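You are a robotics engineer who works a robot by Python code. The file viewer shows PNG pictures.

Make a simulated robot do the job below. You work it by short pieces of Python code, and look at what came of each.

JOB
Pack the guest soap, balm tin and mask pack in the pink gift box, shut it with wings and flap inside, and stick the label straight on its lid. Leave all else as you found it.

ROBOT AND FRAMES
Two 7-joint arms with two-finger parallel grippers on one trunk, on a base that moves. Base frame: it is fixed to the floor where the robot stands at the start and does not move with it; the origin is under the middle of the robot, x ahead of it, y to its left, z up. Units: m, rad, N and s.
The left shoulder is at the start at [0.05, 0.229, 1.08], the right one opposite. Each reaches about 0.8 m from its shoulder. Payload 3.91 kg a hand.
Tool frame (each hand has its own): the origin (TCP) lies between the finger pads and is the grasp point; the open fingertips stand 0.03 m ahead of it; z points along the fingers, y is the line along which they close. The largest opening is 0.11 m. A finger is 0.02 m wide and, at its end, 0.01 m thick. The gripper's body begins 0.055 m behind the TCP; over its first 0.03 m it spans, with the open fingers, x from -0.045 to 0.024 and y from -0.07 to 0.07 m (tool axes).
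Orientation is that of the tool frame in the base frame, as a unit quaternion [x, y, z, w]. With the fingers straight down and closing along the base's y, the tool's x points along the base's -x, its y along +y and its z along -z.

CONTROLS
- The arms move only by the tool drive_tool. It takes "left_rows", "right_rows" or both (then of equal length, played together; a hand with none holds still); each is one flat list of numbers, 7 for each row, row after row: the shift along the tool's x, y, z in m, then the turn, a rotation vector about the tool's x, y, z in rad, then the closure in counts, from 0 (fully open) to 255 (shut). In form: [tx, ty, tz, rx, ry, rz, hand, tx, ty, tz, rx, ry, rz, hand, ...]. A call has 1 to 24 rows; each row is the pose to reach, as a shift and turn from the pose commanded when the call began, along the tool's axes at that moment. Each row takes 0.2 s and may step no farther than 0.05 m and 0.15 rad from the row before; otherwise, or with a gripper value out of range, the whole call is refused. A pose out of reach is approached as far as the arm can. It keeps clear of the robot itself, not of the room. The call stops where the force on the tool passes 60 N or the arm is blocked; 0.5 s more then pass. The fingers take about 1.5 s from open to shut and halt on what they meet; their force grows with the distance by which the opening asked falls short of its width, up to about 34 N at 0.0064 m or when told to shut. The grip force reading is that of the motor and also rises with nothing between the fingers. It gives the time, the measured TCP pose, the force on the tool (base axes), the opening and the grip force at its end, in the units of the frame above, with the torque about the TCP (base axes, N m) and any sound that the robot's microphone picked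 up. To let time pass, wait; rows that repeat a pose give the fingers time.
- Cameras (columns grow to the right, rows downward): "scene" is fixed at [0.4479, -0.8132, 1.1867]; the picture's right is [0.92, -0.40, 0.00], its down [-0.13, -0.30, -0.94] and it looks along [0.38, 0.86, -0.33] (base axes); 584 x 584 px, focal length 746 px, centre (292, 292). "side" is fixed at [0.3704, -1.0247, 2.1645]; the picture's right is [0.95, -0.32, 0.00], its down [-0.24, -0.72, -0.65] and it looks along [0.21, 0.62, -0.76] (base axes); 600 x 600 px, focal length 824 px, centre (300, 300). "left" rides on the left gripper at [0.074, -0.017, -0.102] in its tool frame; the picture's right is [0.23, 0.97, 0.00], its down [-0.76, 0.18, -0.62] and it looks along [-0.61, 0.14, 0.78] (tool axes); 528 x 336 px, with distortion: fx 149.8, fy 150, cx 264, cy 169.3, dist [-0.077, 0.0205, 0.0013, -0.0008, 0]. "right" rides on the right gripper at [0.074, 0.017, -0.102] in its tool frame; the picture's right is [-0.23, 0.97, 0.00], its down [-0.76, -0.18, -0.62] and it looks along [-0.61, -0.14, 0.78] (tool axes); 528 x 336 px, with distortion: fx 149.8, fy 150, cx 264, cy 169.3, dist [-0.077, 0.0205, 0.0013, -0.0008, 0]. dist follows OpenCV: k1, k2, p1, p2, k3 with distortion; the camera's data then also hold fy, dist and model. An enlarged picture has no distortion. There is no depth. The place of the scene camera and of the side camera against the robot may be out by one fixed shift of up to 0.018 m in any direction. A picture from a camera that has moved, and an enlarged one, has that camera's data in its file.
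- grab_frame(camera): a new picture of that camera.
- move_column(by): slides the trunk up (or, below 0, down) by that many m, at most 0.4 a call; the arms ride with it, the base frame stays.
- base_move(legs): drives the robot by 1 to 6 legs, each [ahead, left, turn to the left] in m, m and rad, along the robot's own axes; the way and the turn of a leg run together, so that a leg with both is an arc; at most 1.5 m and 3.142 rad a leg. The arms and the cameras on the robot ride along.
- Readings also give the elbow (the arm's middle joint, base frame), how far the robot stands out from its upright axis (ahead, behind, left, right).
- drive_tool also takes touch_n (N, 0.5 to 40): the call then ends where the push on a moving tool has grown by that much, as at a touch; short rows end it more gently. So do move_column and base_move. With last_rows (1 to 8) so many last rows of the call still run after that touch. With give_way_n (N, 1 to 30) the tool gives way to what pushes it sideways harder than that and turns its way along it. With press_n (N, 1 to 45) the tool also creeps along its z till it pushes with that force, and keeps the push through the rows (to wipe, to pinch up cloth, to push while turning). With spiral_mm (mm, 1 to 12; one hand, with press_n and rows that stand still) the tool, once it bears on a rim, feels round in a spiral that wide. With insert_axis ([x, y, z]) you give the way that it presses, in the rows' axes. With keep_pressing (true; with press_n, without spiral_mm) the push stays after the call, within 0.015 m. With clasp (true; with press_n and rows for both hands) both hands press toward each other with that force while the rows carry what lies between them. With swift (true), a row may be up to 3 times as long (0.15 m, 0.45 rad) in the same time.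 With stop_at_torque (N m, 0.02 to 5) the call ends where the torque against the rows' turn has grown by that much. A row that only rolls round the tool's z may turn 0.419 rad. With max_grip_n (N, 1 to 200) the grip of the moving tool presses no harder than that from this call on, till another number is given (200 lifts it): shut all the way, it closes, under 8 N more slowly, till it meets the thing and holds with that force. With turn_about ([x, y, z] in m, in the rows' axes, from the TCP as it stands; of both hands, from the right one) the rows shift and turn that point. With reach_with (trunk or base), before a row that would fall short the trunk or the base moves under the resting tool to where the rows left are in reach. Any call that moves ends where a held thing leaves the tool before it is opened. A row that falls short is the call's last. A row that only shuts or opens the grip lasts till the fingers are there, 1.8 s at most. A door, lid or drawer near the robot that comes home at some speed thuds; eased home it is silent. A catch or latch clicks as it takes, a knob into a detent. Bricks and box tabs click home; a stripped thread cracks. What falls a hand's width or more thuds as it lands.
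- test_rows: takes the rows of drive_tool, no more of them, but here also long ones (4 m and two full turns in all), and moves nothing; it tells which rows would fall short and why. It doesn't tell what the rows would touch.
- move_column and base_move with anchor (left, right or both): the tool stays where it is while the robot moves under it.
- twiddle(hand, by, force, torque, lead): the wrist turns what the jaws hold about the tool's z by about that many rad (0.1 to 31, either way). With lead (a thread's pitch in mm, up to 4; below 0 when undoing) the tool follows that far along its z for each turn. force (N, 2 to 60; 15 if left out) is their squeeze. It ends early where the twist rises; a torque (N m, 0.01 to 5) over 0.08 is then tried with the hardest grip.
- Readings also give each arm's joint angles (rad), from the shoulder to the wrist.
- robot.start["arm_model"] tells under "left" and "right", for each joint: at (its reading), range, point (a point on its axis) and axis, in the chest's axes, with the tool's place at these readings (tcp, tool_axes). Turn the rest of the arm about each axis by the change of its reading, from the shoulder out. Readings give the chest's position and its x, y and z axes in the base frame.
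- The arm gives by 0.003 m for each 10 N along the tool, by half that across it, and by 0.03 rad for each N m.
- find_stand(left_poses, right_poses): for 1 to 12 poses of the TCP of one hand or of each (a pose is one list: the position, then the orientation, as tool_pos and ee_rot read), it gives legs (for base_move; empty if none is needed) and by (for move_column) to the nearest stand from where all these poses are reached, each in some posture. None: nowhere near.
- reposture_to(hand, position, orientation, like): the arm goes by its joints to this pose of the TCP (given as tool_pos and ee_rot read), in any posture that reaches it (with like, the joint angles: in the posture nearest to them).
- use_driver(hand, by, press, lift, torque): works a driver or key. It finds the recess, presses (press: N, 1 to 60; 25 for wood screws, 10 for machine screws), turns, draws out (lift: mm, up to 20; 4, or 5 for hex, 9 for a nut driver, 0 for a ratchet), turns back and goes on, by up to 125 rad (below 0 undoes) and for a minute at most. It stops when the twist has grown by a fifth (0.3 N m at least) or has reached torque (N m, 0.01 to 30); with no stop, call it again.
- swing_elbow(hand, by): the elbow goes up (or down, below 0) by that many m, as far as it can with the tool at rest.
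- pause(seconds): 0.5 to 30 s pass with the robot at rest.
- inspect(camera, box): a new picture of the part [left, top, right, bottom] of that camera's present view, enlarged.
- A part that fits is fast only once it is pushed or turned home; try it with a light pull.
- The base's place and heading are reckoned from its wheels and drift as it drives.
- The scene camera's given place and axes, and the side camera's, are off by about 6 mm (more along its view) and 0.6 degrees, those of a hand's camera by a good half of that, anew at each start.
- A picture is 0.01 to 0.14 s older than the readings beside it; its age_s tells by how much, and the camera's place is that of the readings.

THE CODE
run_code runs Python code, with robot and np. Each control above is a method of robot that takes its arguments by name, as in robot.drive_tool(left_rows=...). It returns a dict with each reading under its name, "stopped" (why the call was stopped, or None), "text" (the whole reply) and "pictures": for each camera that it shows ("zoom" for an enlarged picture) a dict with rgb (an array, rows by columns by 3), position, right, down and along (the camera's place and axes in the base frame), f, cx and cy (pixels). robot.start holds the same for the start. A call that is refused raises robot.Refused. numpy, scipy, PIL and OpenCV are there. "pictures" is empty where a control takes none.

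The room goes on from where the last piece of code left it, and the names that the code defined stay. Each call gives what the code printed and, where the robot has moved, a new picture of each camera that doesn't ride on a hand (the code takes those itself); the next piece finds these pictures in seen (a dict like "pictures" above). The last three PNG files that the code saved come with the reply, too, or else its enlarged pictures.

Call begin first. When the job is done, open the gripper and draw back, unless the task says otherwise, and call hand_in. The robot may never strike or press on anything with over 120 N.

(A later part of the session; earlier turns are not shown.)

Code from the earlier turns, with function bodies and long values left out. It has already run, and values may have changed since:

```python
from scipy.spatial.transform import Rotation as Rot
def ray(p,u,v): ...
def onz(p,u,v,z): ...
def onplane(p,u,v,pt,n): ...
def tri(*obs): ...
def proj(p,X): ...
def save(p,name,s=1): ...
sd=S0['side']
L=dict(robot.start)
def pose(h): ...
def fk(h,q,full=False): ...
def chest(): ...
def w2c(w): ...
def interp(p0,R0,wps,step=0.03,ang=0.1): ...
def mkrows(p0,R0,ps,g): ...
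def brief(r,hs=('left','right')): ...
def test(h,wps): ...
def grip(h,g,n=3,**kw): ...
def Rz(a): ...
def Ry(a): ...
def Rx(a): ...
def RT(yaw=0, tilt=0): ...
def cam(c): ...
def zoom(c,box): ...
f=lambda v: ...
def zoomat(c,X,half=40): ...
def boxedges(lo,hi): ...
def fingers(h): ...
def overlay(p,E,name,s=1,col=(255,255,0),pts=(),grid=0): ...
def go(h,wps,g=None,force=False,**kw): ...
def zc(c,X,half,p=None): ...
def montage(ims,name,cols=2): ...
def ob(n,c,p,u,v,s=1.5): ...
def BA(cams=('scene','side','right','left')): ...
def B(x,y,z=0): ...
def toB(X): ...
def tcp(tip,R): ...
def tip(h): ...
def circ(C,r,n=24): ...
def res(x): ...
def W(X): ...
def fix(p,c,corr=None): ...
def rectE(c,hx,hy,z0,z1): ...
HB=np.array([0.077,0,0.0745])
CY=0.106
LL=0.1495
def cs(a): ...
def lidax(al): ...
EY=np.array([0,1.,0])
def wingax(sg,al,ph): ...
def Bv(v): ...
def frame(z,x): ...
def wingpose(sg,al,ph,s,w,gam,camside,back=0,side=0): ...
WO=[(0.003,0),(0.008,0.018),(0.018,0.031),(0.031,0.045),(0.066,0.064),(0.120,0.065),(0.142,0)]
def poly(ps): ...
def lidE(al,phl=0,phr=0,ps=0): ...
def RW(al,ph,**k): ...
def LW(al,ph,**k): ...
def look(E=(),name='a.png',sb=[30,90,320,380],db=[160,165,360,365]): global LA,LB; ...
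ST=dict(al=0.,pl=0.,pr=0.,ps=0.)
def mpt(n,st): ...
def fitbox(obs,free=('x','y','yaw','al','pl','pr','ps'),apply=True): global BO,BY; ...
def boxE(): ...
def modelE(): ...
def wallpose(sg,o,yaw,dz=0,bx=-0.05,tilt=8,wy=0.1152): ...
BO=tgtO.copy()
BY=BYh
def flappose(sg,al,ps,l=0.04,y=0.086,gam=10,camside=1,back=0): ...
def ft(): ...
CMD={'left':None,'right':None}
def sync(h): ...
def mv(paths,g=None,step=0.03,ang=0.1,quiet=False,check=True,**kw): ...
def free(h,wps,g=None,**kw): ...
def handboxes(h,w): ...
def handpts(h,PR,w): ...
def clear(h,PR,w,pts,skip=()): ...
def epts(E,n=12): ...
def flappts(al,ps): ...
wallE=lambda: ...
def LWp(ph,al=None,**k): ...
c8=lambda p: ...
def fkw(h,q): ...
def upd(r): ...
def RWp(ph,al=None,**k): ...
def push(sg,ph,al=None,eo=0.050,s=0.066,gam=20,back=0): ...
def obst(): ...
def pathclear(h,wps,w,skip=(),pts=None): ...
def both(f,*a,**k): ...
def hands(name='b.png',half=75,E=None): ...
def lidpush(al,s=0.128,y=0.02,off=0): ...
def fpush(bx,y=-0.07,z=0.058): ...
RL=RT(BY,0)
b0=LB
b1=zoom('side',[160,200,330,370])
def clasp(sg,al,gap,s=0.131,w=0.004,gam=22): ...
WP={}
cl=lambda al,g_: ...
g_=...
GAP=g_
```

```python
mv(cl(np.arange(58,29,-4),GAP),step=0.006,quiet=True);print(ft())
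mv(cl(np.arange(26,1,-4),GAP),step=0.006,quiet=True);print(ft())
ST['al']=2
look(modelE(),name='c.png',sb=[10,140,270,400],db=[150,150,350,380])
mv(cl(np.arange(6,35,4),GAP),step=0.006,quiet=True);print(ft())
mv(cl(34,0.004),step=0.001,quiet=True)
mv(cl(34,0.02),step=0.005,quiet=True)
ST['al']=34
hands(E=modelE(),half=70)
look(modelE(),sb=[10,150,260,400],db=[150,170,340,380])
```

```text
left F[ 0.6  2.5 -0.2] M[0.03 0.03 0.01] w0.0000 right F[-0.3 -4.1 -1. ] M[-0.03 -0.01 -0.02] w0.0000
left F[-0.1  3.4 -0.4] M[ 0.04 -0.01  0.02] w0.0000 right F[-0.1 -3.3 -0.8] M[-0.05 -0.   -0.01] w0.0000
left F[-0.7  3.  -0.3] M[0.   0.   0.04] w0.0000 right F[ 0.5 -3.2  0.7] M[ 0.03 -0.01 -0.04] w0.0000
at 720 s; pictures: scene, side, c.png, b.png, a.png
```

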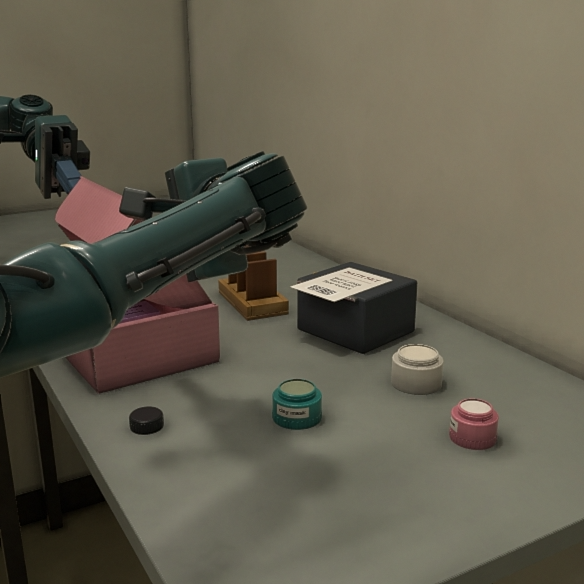

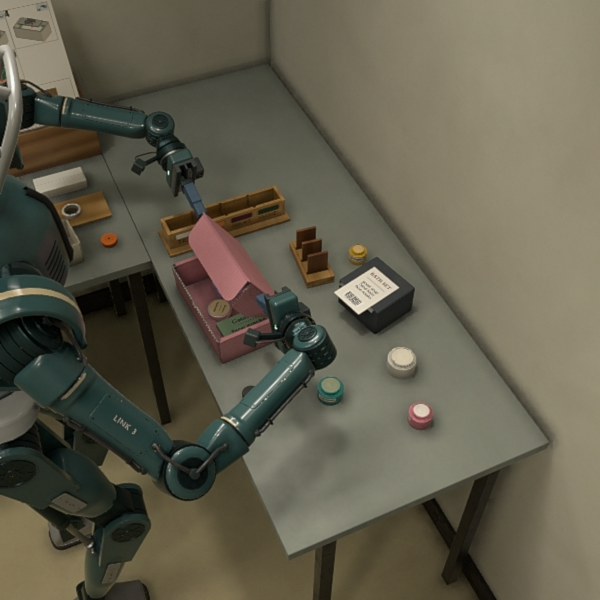

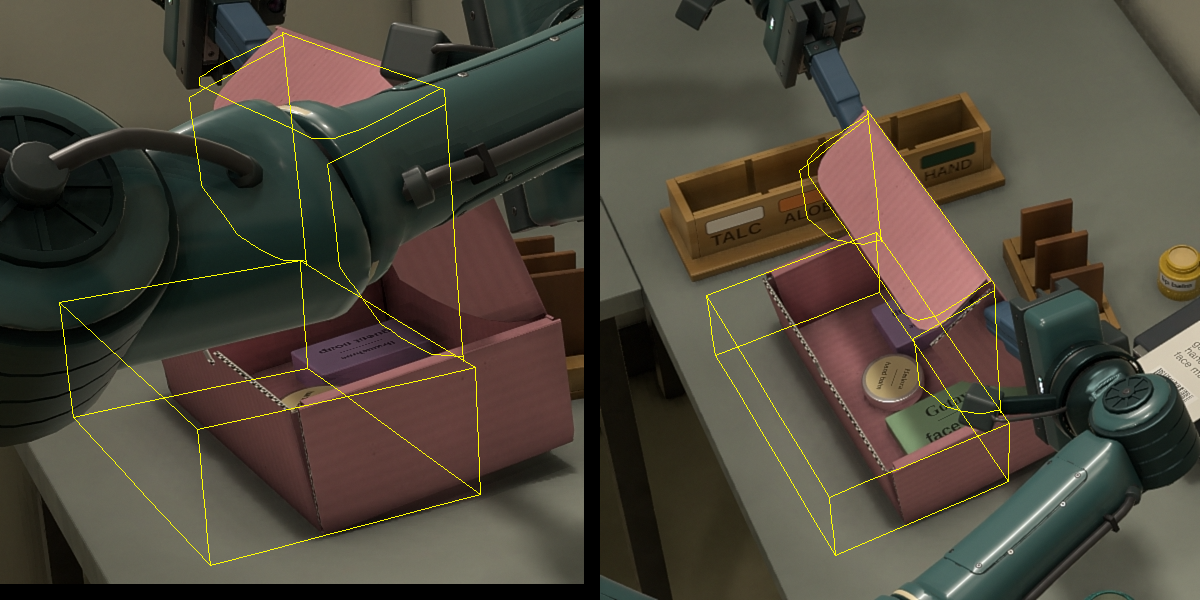

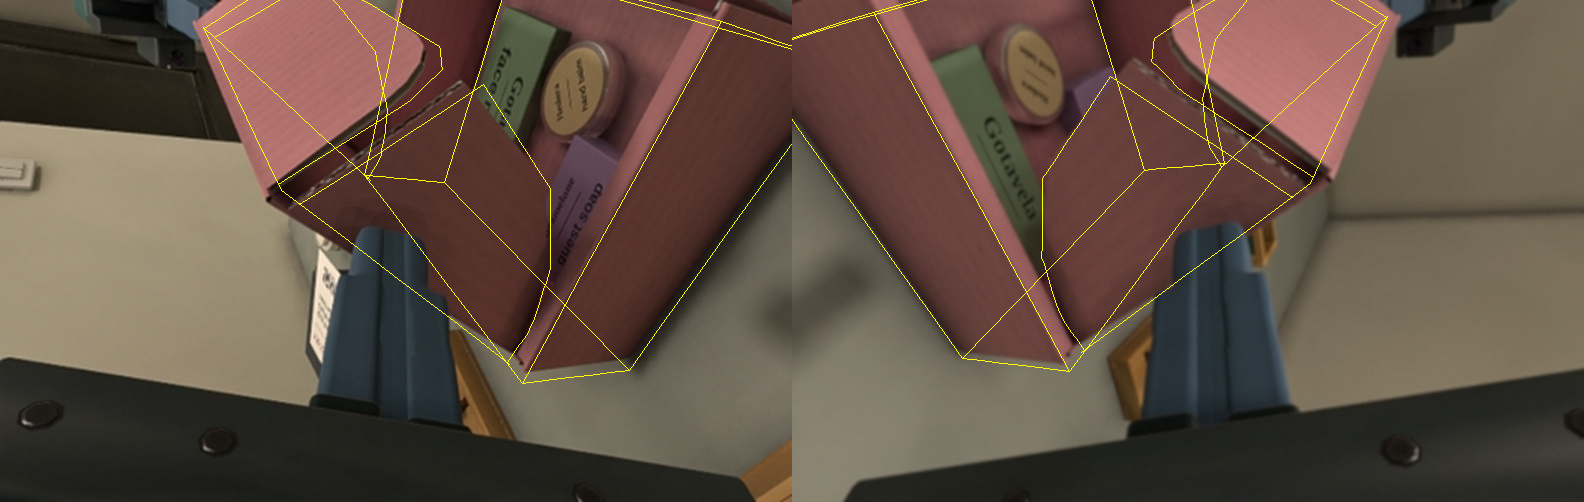

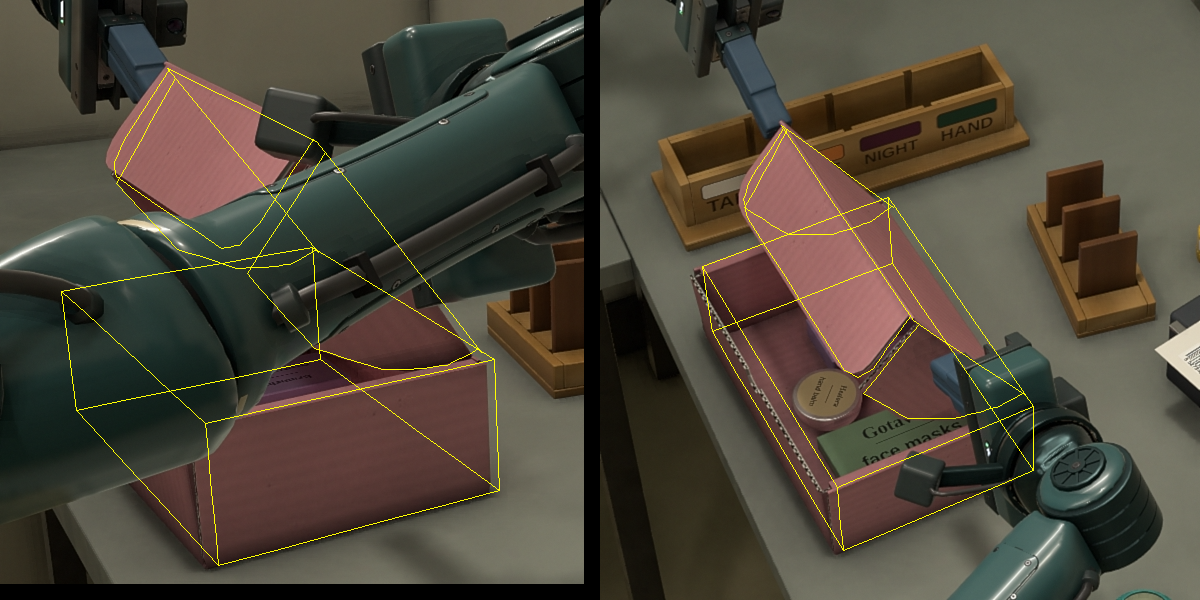

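```python
def guard(h,wps,w,lim=8,skip=(),pts=None):
    c=pathclear(h,wps,w,skip,pts);print(h,'clearance',c)
    if c[0][1]<lim: raise RuntimeError('clearance')
WP={h:[(B(0.0,sg*0.19,0.2),Rot.from_rotvec(Bv([1,0,0])*np.radians(-sg*45))*RT(BY,5))] for h,sg in(('left',1),('right',-1))}
WP['right']=[(B(-0.12,-0.22,0.22),Rot.from_rotvec(Bv([1,0,0])*np.radians(20))*RT(BY,5))]
guard('left',WP['left'],0);guard('right',WP['right'],0)
mv(WP,g={'left':w2c(0.004),'right':w2c(0.004)},step=0.02,quiet=True)
look([],sb=[20,160,250,400],db=[160,190,330,380])
```

```text
left clearance (('tip', 27), 0, 6)
right clearance (('tip', 29), 0, 11)
at 722 s; pictures: scene, side, a.png
```

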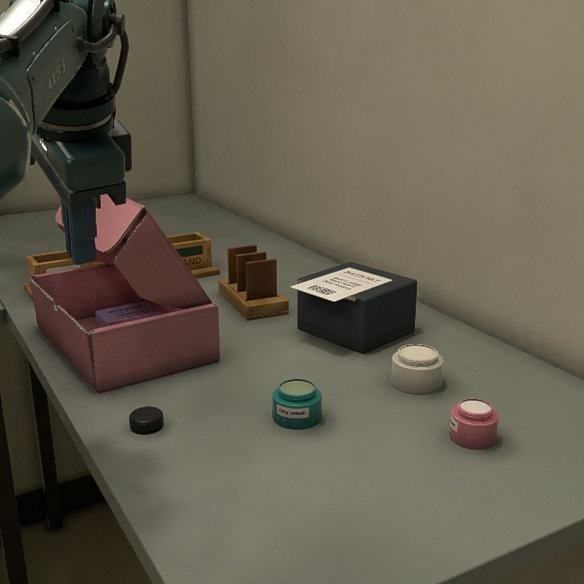

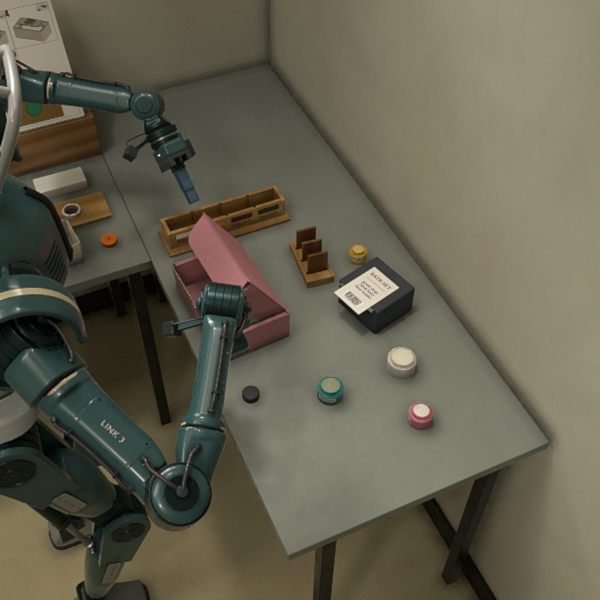

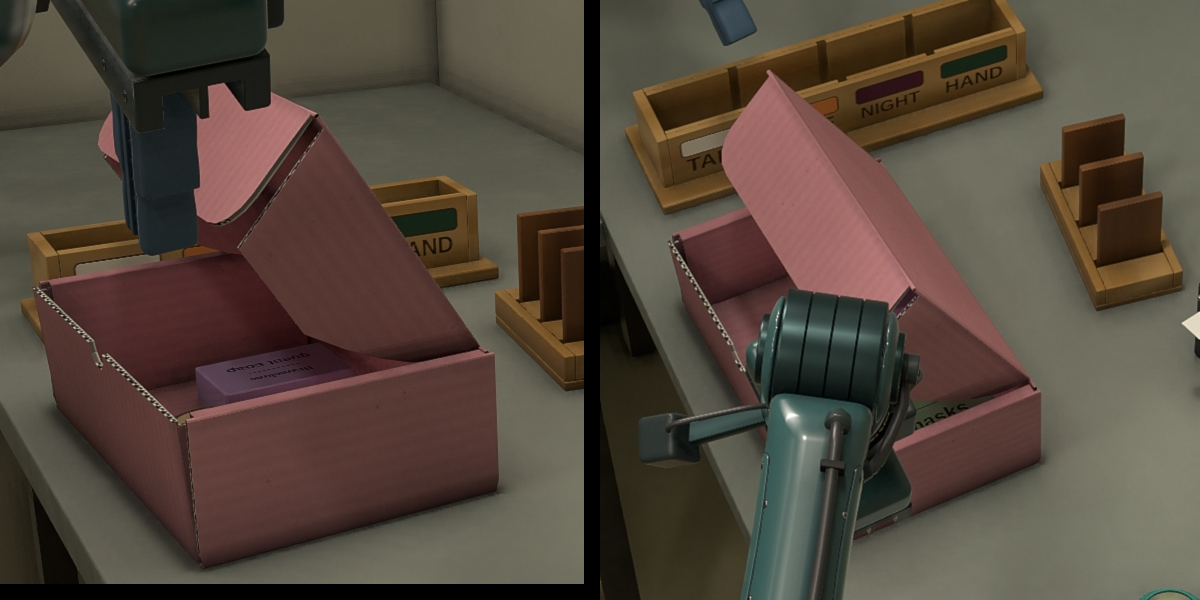

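```python
fitbox([(LA,dict(NFt=(188,420),NFb=(204,566),NBt=(494,353),NBb=(497,490),lidN=(317,116),wtN=(240,247),wbN=(306,333),flapN=(203,217))),
 (LB,dict(NBt=(440,392),NBb=(440,461),FBt=(279,158),FFt=(74,236),lidN=(315,289),lidF=(169,72),flapF=(124,160)))],free=('x','y','yaw','al','pr','ps'))
montage([overlay(LA,modelE(),None),overlay(LB,modelE(),None)],'a.png')
def wingpts(sg,al,ph):
    es,eo=wingax(sg,al,ph);return epts(poly([HB+sg*CY*EY+s*es+w*eo for s,w in WO]))
tb=np.array([B(x,y,0) for x in np.arange(-0.1,0.1,0.02) for y in np.arange(-0.4,0.0,0.02)])
capP=W([0.565,-0.15,0.814]);print('cap',onz(fix(sd,'side'),251,392,0.812),'teal',onz(fix(sd,'side'),330,383,0.838),'white',onz(fix(sd,'side'),402,355,0.845))
out=[]
for cs_ in(1,-1):
 for gam in(0,15,30,40,50,60):
  for y in(0.086,0.07,0.055):
   for l in(0.045,0.055,0.06):
    PR=flappose(-1,ST['al'],ST['ps'],l=l,y=y,gam=gam,camside=cs_)
    c1=clear('right',PR,0.012,wingpts(-1,ST['al'],ST['pr']));c2=clear('right',PR,0.012,epts(boxE()));zmin=handpts('right',PR,0.012)[:,2].min()-0.799
    if c1[1]>=2 and c2[1]>=5: out.append((cs_,gam,y,l,c1,c2,round(zmin,3)))
for o in out: print(o)
```

```text
{'x': 604.3, 'y': 94.5, 'yaw': 10.5, 'al': 31.0, 'pl': 95.0, 'pr': 94.0, 'ps': 101.6} rms 1.7 max 5.7
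cap [ 0.5861 -0.1282  0.812 ] teal [ 0.735  -0.1712  0.838 ] white [ 0.8927 -0.1548  0.845 ]
at 722 s; pictures: a.png
```

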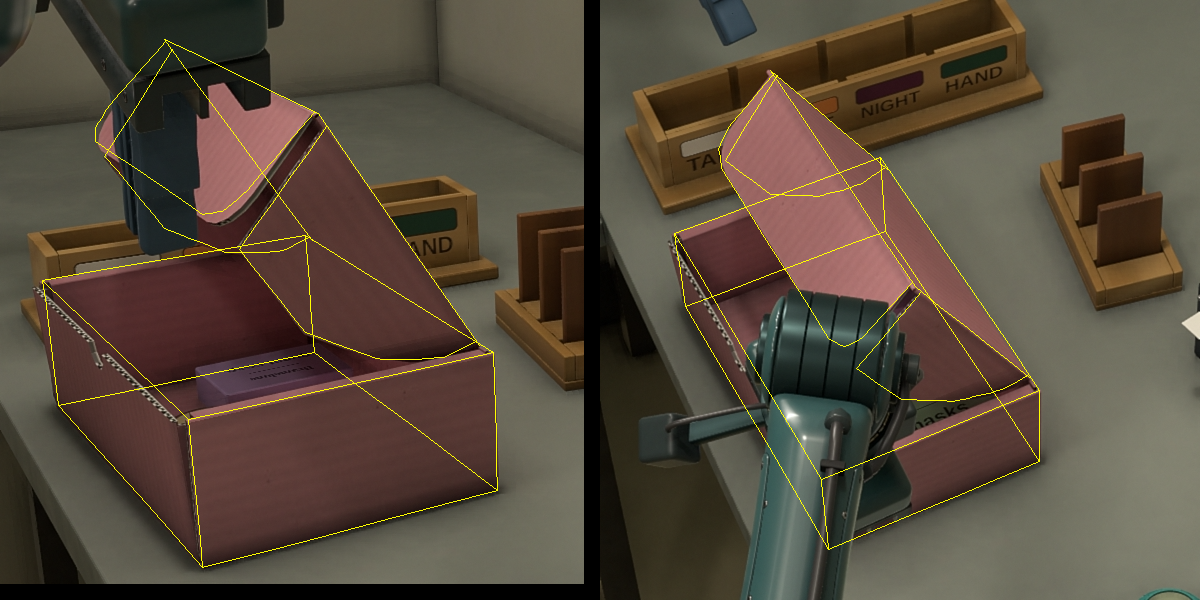

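```python
ST['ps']=103.5
def FR(ps,al=None,**k): return flappose(-1,ST['al'] if al is None else al,ps,l=0.046,y=0.085,gam=3,**k)
P1,R1=FR(ST['ps'],back=0.04)
wp=[(B(-0.06,-0.2,0.2),Rot.from_rotvec(Bv([1,0,0])*np.radians(60))*RT(BY,0)),(P1,R1)]
print(test('right',wp+[FR(ps) for ps in(103,80,60,40)]))
guard('right',wp,0.013)
free('right',wp,g=w2c(0.013),step=0.02)
free('right',[FR(ST['ps'],back=0.026)],step=0.005)
p=cam('right');q=fix(zc('right',tip('right'),55,p),'right');overlay(q,modelE()+fingers('right'),'b.png',2)
```

```text
every row is in reach
right clearance (('tip', 22), 20, 21)
  > right joints allow a turn about the tool's z of: [4.189, -2.269]
right p [ 0.5981 -0.064   0.966 ] q [-0.31   0.618  0.688  0.223] F [-0.6  0.3  0.1] w 0.0129 gf 0.1 
    J [ 0.298  0.503 -0.396  1.454  2.189 -1.335 -0.796] el [ 0.3461 -0.3575  0.9787]
right dev mm [ 0.4  0.2 -0.9] deg 0.58
  > right joints allow a turn about the tool's z of: [4.189, -2.269]
right p [ 0.5952 -0.0494  0.9669] q [-0.307  0.621  0.686  0.222] F [-0.6 -0.3  0.3] w 0.0129 gf 0.0 
    J [ 0.293  0.489 -0.408  1.484  2.162 -1.295 -0.771] el [ 0.3443 -0.3521  0.9739]
right dev mm [-0.3  1.1 -0.5] deg 0.29
at 727 s; pictures: scene, side, b.png
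```

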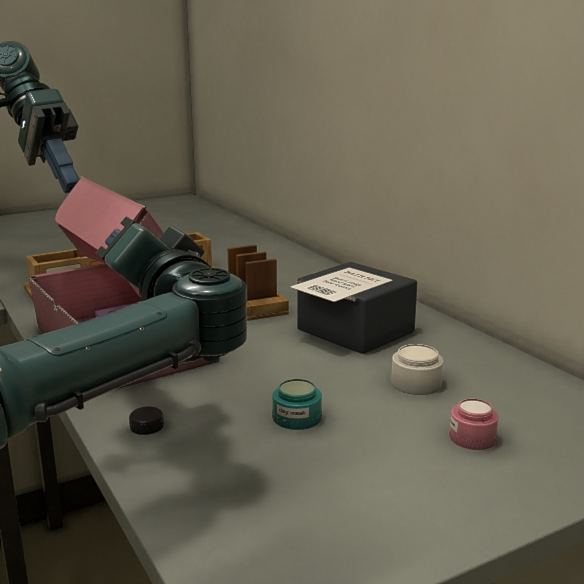

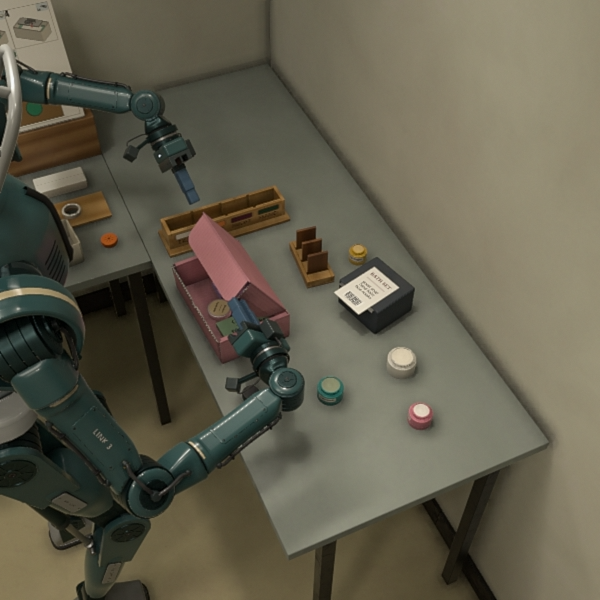

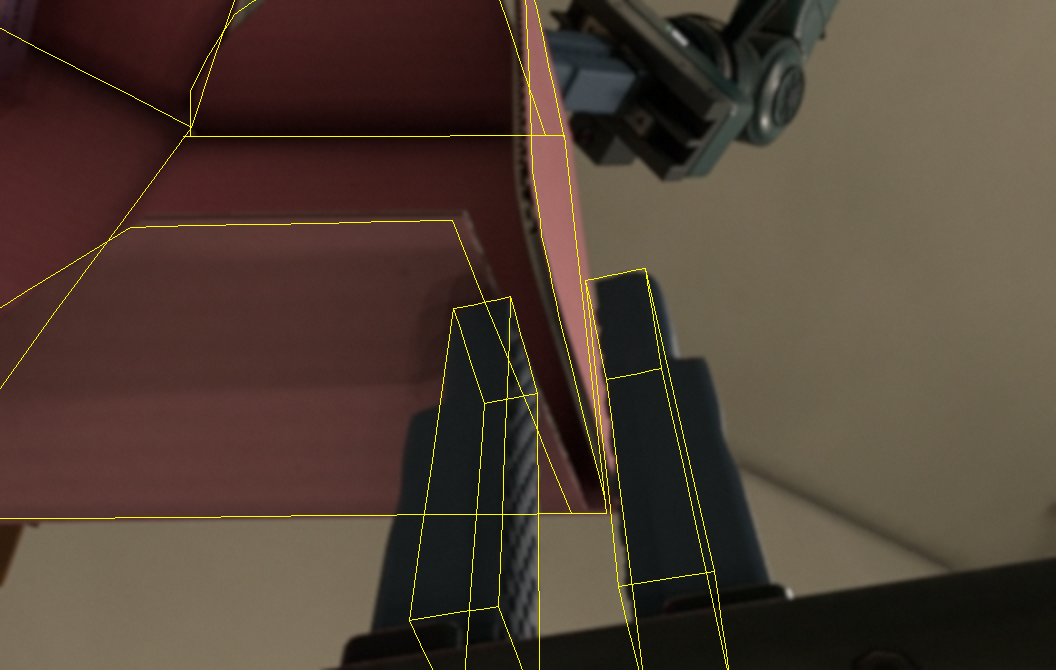

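```python
mv({'right':[FR(105,back=0.02),FR(105)]},step=0.003,quiet=True);print(ft())
p=cam('right');q=fix(zc('right',tip('right'),55,p),'right');i1=overlay(q,modelE(),None,1.5)
grip('right',w2c(0.0005),n=4,max_grip_n=12);print(ft())
p=cam('right');q=fix(zc('right',tip('right'),55,p),'right');i2=overlay(q,modelE(),None,1.5)
montage([i1,i2],'b.png')
look(modelE(),sb=[20,160,250,400],db=[160,190,330,380])
```

```text
left F[-0.3 -0.3  0.4] M[ 0.01 -0.    0.02] w0.0038 right F[-0.6 -1.3  0.2] M[-0.01  0.    0.01] w0.0129
  > right joints allow a turn about the tool's z of: [4.189, -2.269]
right p [ 0.5908 -0.0246  0.9672] q [-0.318  0.617  0.682  0.23 ] F [-1.6 -0.2  1.9] w 0.0022 gf 14.8 
    J [ 0.3    0.445 -0.435  1.501  2.121 -1.255 -0.778] el [ 0.3451 -0.3385  0.9687]
left F[-0.1  0.6  0.4] M[-0.02  0.03  0.  ] w0.0038 right F[-0.8 -1.3  2.6] M[ 0.04 -0.14  0.05] w0.0023
at 733 s; pictures: scene, side, b.png, a.png
```

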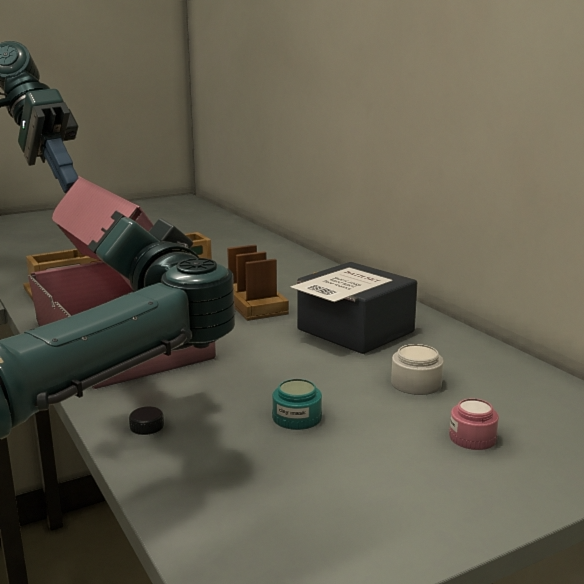

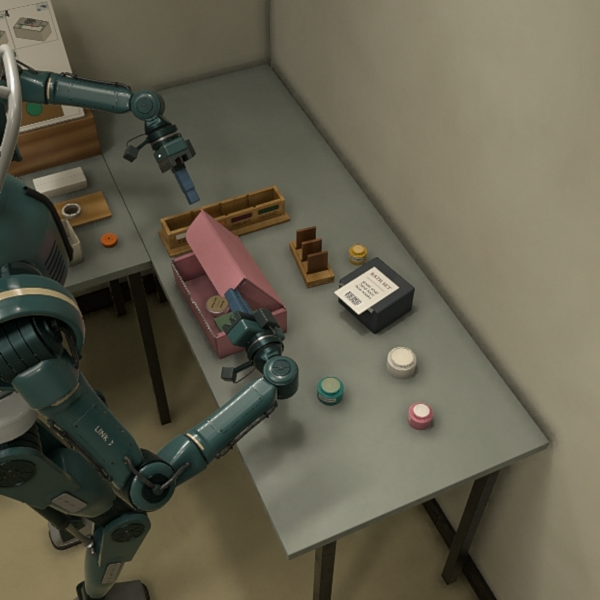

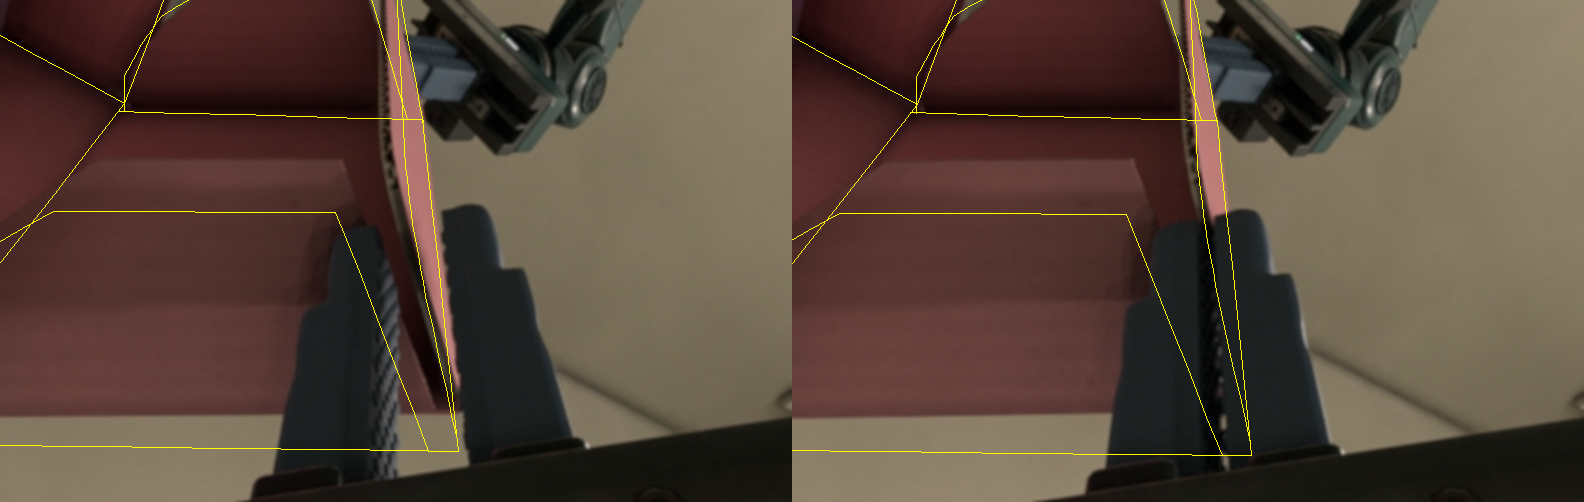

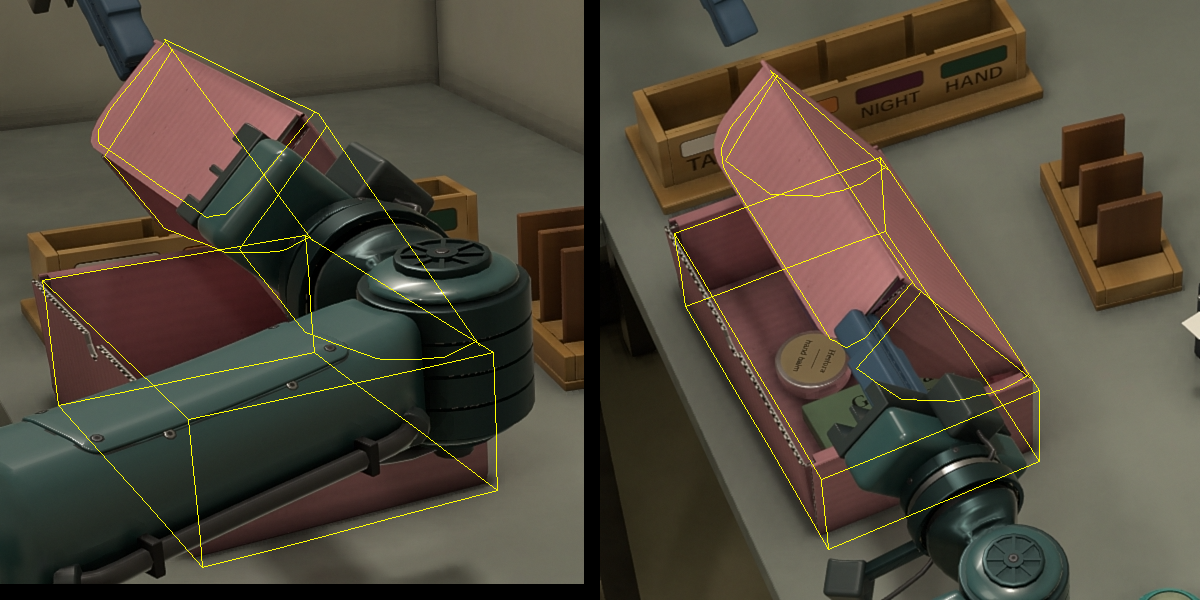

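```python
BOa,BYa=BO.copy(),BY
fitbox([(LA,dict(lidN=(303,115),lidF=(157,41),NBb=(488,480))),
 (LB,dict(NBt=(431,374),FBt=(277,149),FFt=(71,222),NFt=(213,462),lidN=(302,278),lidF=(165,62)))],free=('x','y','yaw','al'))
print(Rz(BYa).inv().apply(BO-BOa),toB(tip('right')))
RB=frame(Bv([0,-np.sin(np.radians(25)),-np.cos(np.radians(25))]),Bv([0,1,0]))
def lblock(gap,bx=-0.02,dz=0): return tcp(B(bx,0.1195+gap+0.0085,0.05+dz),RB),RB
wp=[(B(-0.02,0.19,0.2),RB),lblock(0.012,dz=0.05),lblock(0.008)]
print(test('left',wp));guard('left',wp,0.04,lim=5)
grip('right',w2c(0.007),n=4)
free('left',wp,g=w2c(0.04),step=0.015)
p=cam('left');q=fix(zc('left',tip('left'),70,p),'left');overlay(q,modelE()+fingers('left'),'b.png',2)
```

```text
{'x': 604.0, 'y': 107.1, 'yaw': 10.0, 'al': 32.6, 'pl': 95.0, 'pr': 94.0, 'ps': 103.5} rms 1.53 max 3.4
[0.002  0.0125 0.    ] [-0.0349 -0.0983  0.1693]
every row is in reach
left clearance (('tip', 11), 28, 31)
  > right joints allow a turn about the tool's z of: [4.189, -2.269]
right p [ 0.5915 -0.0256  0.967 ] q [-0.32   0.618  0.68   0.231] F [ 0.6 -1.  -0.6] w 0.008 gf 0.1 
    J [ 0.304  0.445 -0.436  1.497  2.117 -1.255 -0.775] el [ 0.3455 -0.3403  0.9683]
  > left joints allow a turn about the tool's z of: [2.094, -3.84]
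left p [0.5588 0.2518 0.8747] q [ 0.629  0.747 -0.138  0.165] F [-0.5  0.2  0.5] w 0.04 gf 0.1 
    J [ 0.866  0.981 -1.253  1.761  1.475 -1.065 -0.862] el [0.3031 0.4906 1.1154]
left dev mm [ 0.7  1.7 -1.5] deg 0.26
at 741 s; pictures: scene, side, b.png
```

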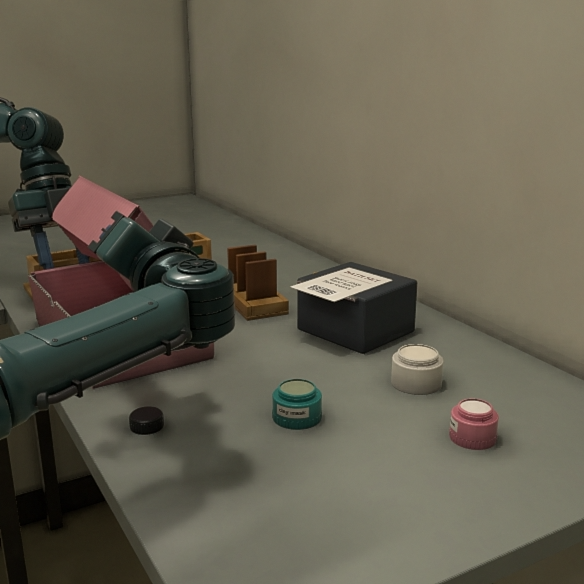

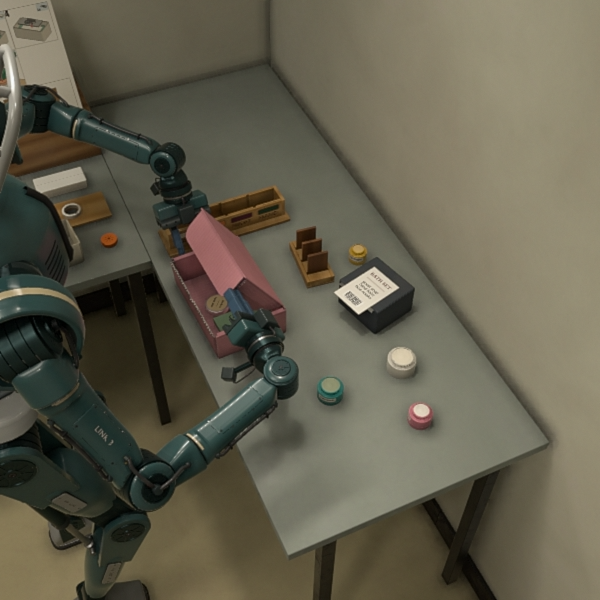

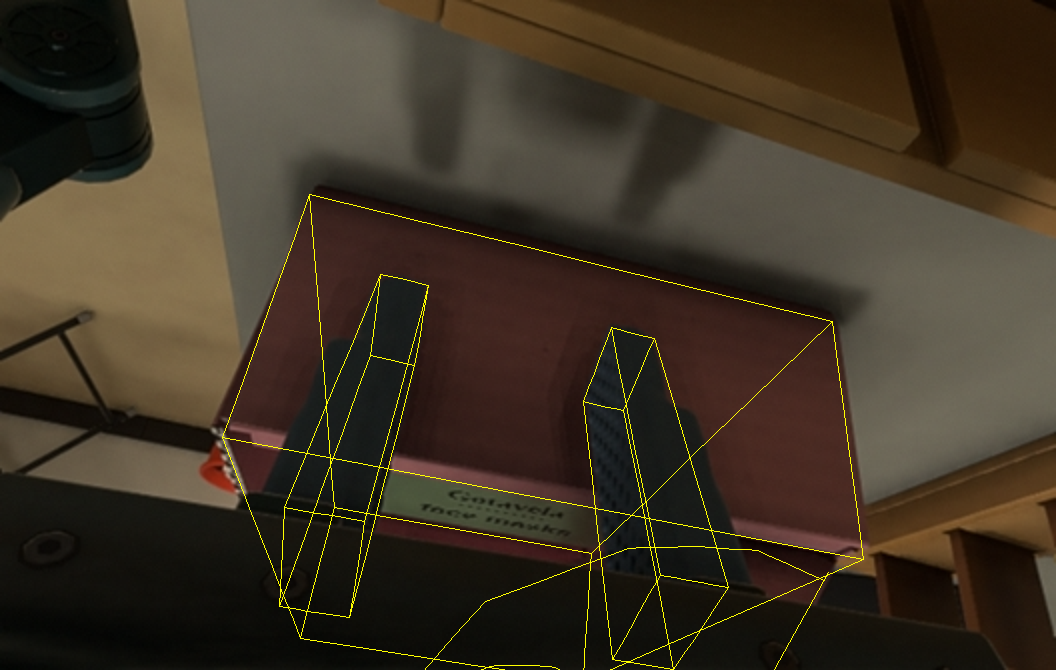

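```python
mv({'left':[lblock(-0.016)]},step=0.002,quiet=True);print(ft())
BO=BO+Bv([0,-0.016,0])
p=cam('right');q=fix(zc('right',tip('right'),55,p),'right');overlay(q,modelE(),'b.png',2)
look(modelE(),sb=[20,160,250,400],db=[160,190,330,380])
```

```text
left F[ 0.3  4.5 -0.5] M[0.13 0.02 0.06] w0.0400 right F[-0.6 -3.9  0.3] M[ 0.03  0.   -0.08] w0.0080
at 745 s; pictures: scene, side, b.png, a.png
```

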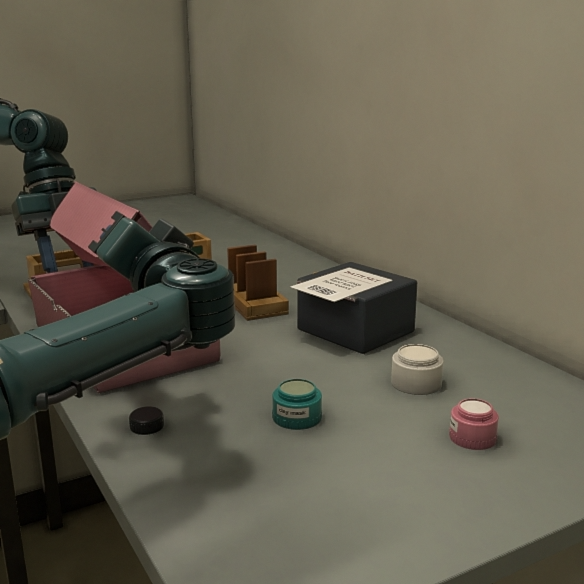

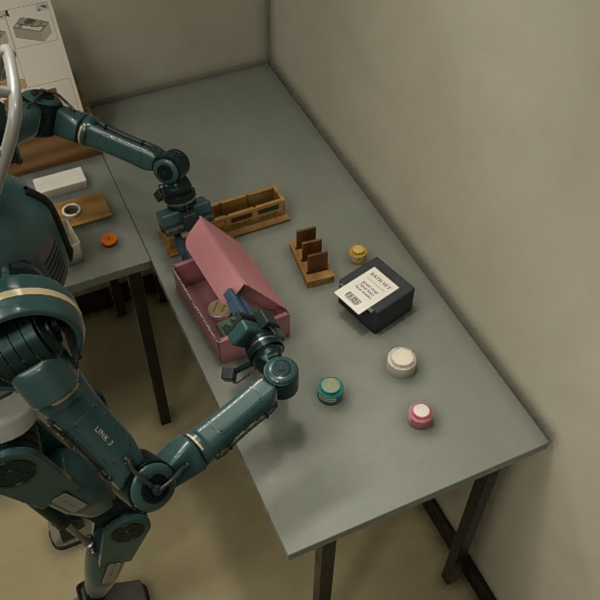

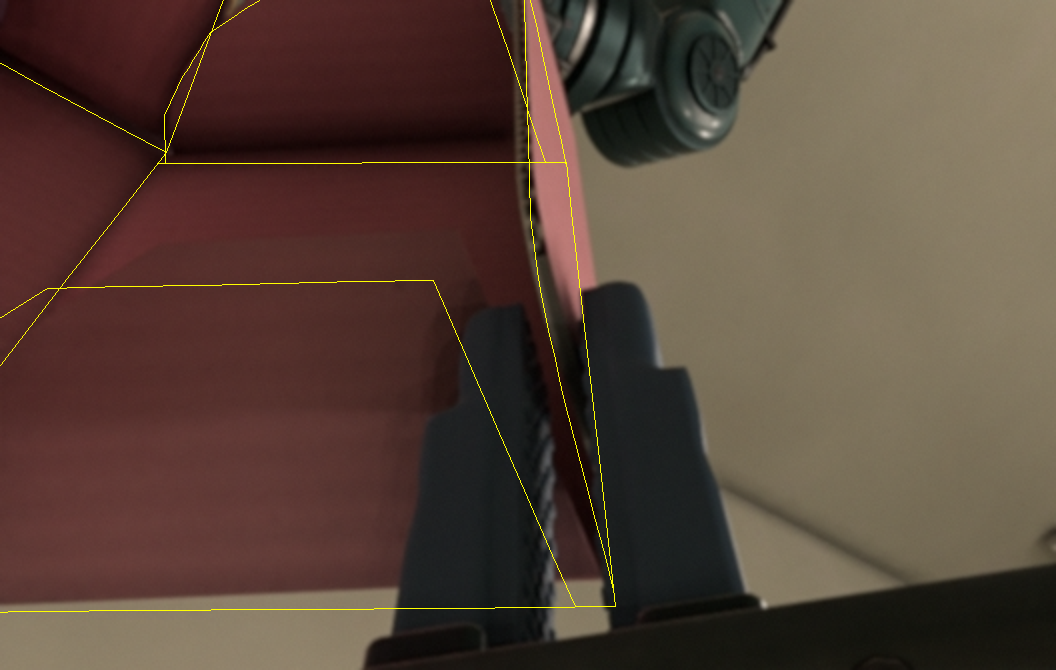

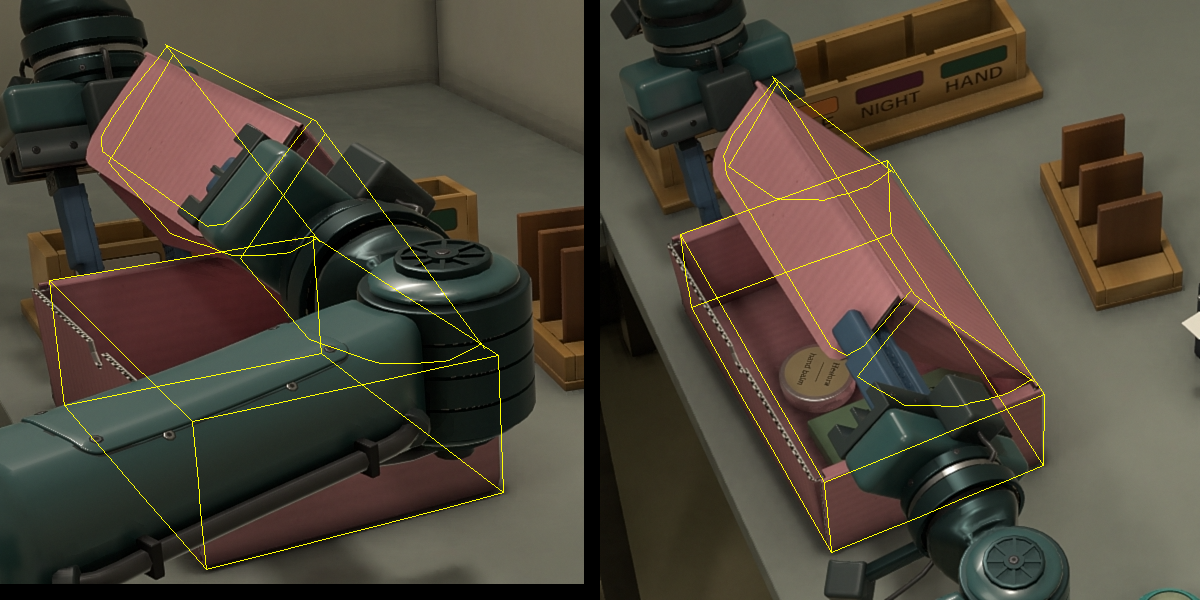

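```python
fitbox([(LA,dict(lidN=(300,124),lidF=(146,53),NBb=(501,492))),
 (LB,dict(NBt=(442,392),FBt=(283,160),FFt=(76,237),NFt=(221,480),lidN=(301,296),lidF=(156,82)))],free=('x','y','yaw','al'))
es,ew=lidax(ST['al']);Cr=B(*(HB+LL*es));axy=Bv(EY)
t=tip('right')-Cr;t-=axy*(t@axy);print('l',np.linalg.norm(t),'psi',np.degrees(np.arctan2(t@Bv(ew),t@Bv(es))),toB(tip('right')))
grip('right',w2c(0.0005),n=4,max_grip_n=12);print(ft())
P0,R0=CMD['right']
def unf(d):
    Q=Rot.from_rotvec(axy*np.radians(d));return Cr+Q.apply(P0-Cr),Q*R0
print(toB(unf(30)[0]),toB(P0))
mv({'right':[unf(d) for d in(4,8,12,16,20)]},ang=0.07,quiet=True);print(ft())
mv({'left':[lblock(0.002)]},step=0.002,quiet=True);print(ft())
ST['ps']=82
p=cam('right');q=fix(zc('right',tip('right'),70,p),'right');overlay(q,modelE(),'b.png',2)
look(modelE(),sb=[20,160,250,400],db=[160,190,330,380])
```

```text
{'x': 604.0, 'y': 93.7, 'yaw': 10.7, 'al': 35.0, 'pl': 95.0, 'pr': 94.0, 'ps': 103.5} rms 2.0 max 5.0
l 0.036995002756450325 psi 104.20233067436307 [-0.033  -0.0846  0.1689]
  > right joints allow a turn about the tool's z of: [4.189, -2.269]
right p [ 0.5904 -0.0273  0.9689] q [-0.316  0.618  0.682  0.23 ] F [ 0.1 -5.2  2.6] w 0.0023 gf 14.6 
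    J [ 0.3    0.449 -0.433  1.501  2.121 -1.257 -0.775] el [ 0.3471 -0.3419  0.9662]
left F[-0.2  3.9 -0.6] M[0.08 0.03 0.12] w0.0400 right F[-1.  -5.3  2.3] M[ 0.02 -0.04  0.01] w0.0023
[-0.044  -0.1142  0.1843] [-0.033  -0.1142  0.1684]
left F[ 0.2  5.8 -0.6] M[0.07 0.02 0.12] w0.0400 right F[-0.8 -4.9  1.7] M[ 0.12 -0.14 -0.02] w0.0024
left F[0.3 0.9 0.6] M[-0.01  0.   -0.02] w0.0400 right F[-0.3 -1.8  2.6] M[ 0.11 -0.16 -0.02] w0.0024
at 752 s; pictures: scene, side, b.png, a.png
```

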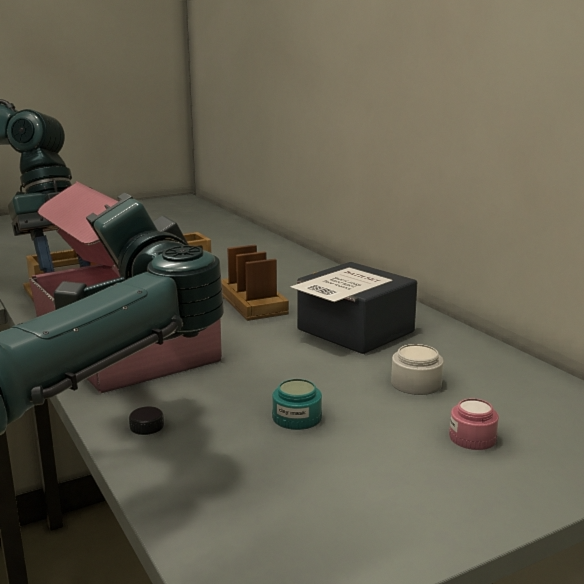

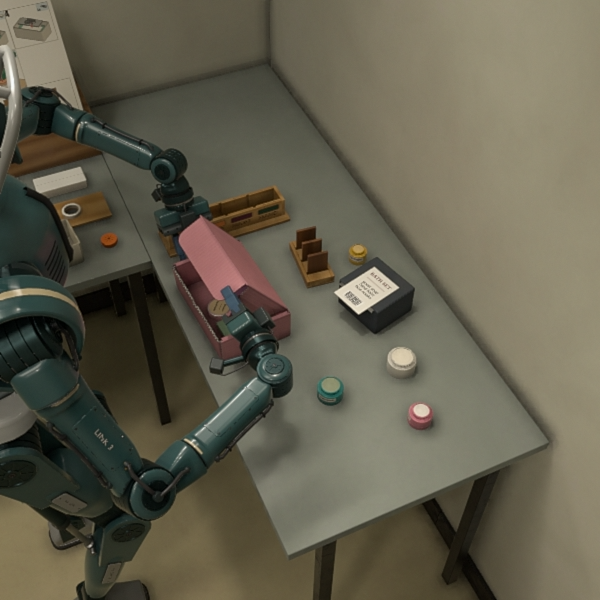

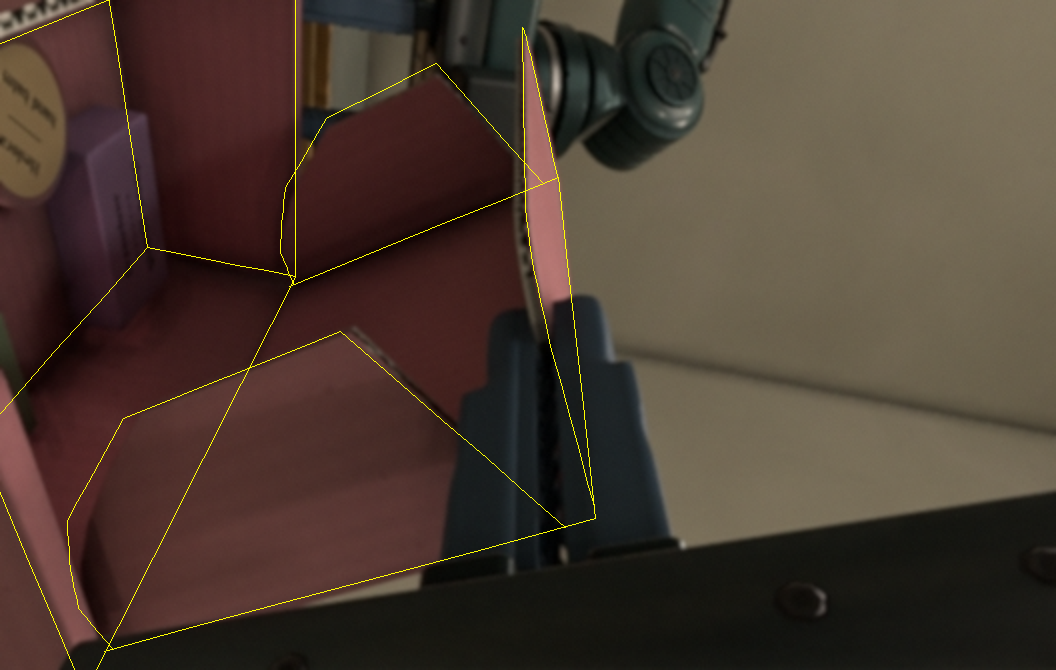

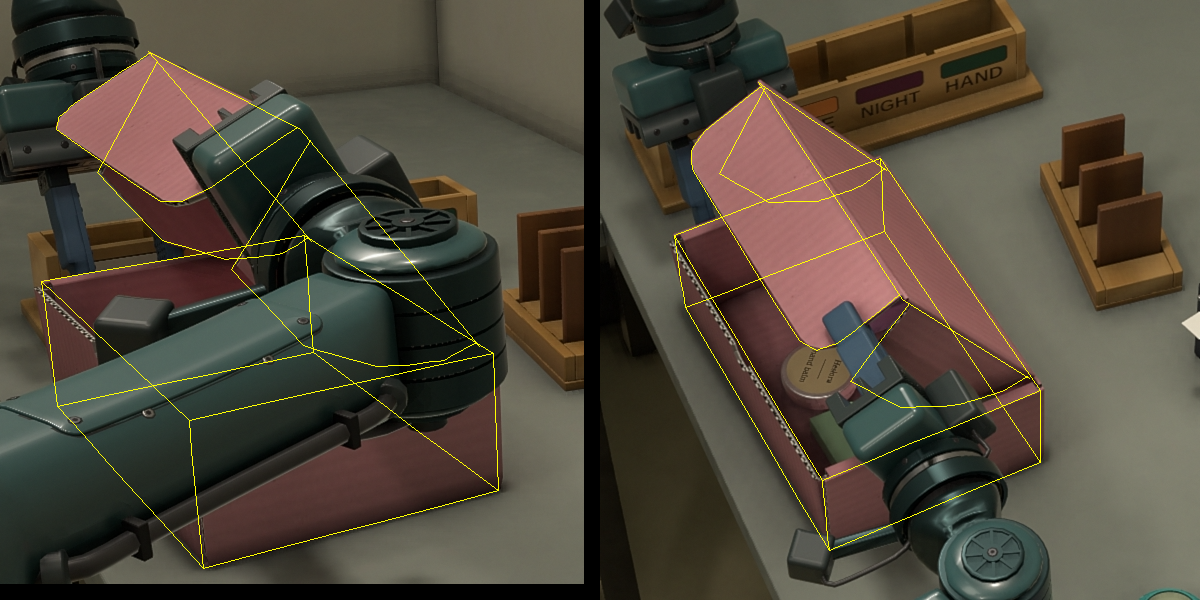

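```python
mv({'right':[unf(d) for d in np.arange(24,41,4)]},ang=0.07,quiet=True);print(ft())
mv({'right':[unf(d) for d in np.arange(44,57,4)]},ang=0.07,quiet=True);print(ft())
ST['ps']=48
look(modelE(),name='c.png',sb=[10,150,250,400],db=[150,180,330,380])
mv({'right':[unf(d) for d in (52,48,44)]},ang=0.07,quiet=True);print(ft())
grip('right',w2c(0.022),n=4)
P,R=CMD['right']
mv({'right':[(P-R.apply([0,0,0.045]),R)]},step=0.006,quiet=True)
ST['ps']=62
p=cam('right');q=fix(zc('right',tip('right'),70,p),'right');overlay(q,modelE(),'b.png',2)
look(modelE(),sb=[10,150,250,400],db=[150,180,330,380])
```

```text
left F[-0.2 -0.2  0.5] M[ 0.   -0.03 -0.01] w0.0400 right F[-1.4 -1.7  4.1] M[ 0.07 -0.25  0.01] w0.0024
left F[ 0.   0.1 -0.1] M[0.01 0.01 0.  ] w0.0400 right F[-2.1 -1.1  2.6] M[ 0.09 -0.23  0.01] w0.0021
left F[0.2 1.9 0.2] M[-0.03  0.01  0.04] w0.0400 right F[ 0.1 -0.5  1. ] M[ 0.05 -0.08  0.09] w0.0020
  > right joints allow a turn about the tool's z of: [3.316, -3.142]
right p [ 0.579  -0.0268  0.9919] q [-0.058  0.708  0.703 -0.033] F [-0.9  0.2  0.4] w 0.0222 gf 0.1 
    J [ 0.328  0.595 -0.55   1.66   2.197 -1.091  0.049] el [ 0.35   -0.3824  0.9862]
at 761 s; pictures: scene, side, c.png, b.png, a.png
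```

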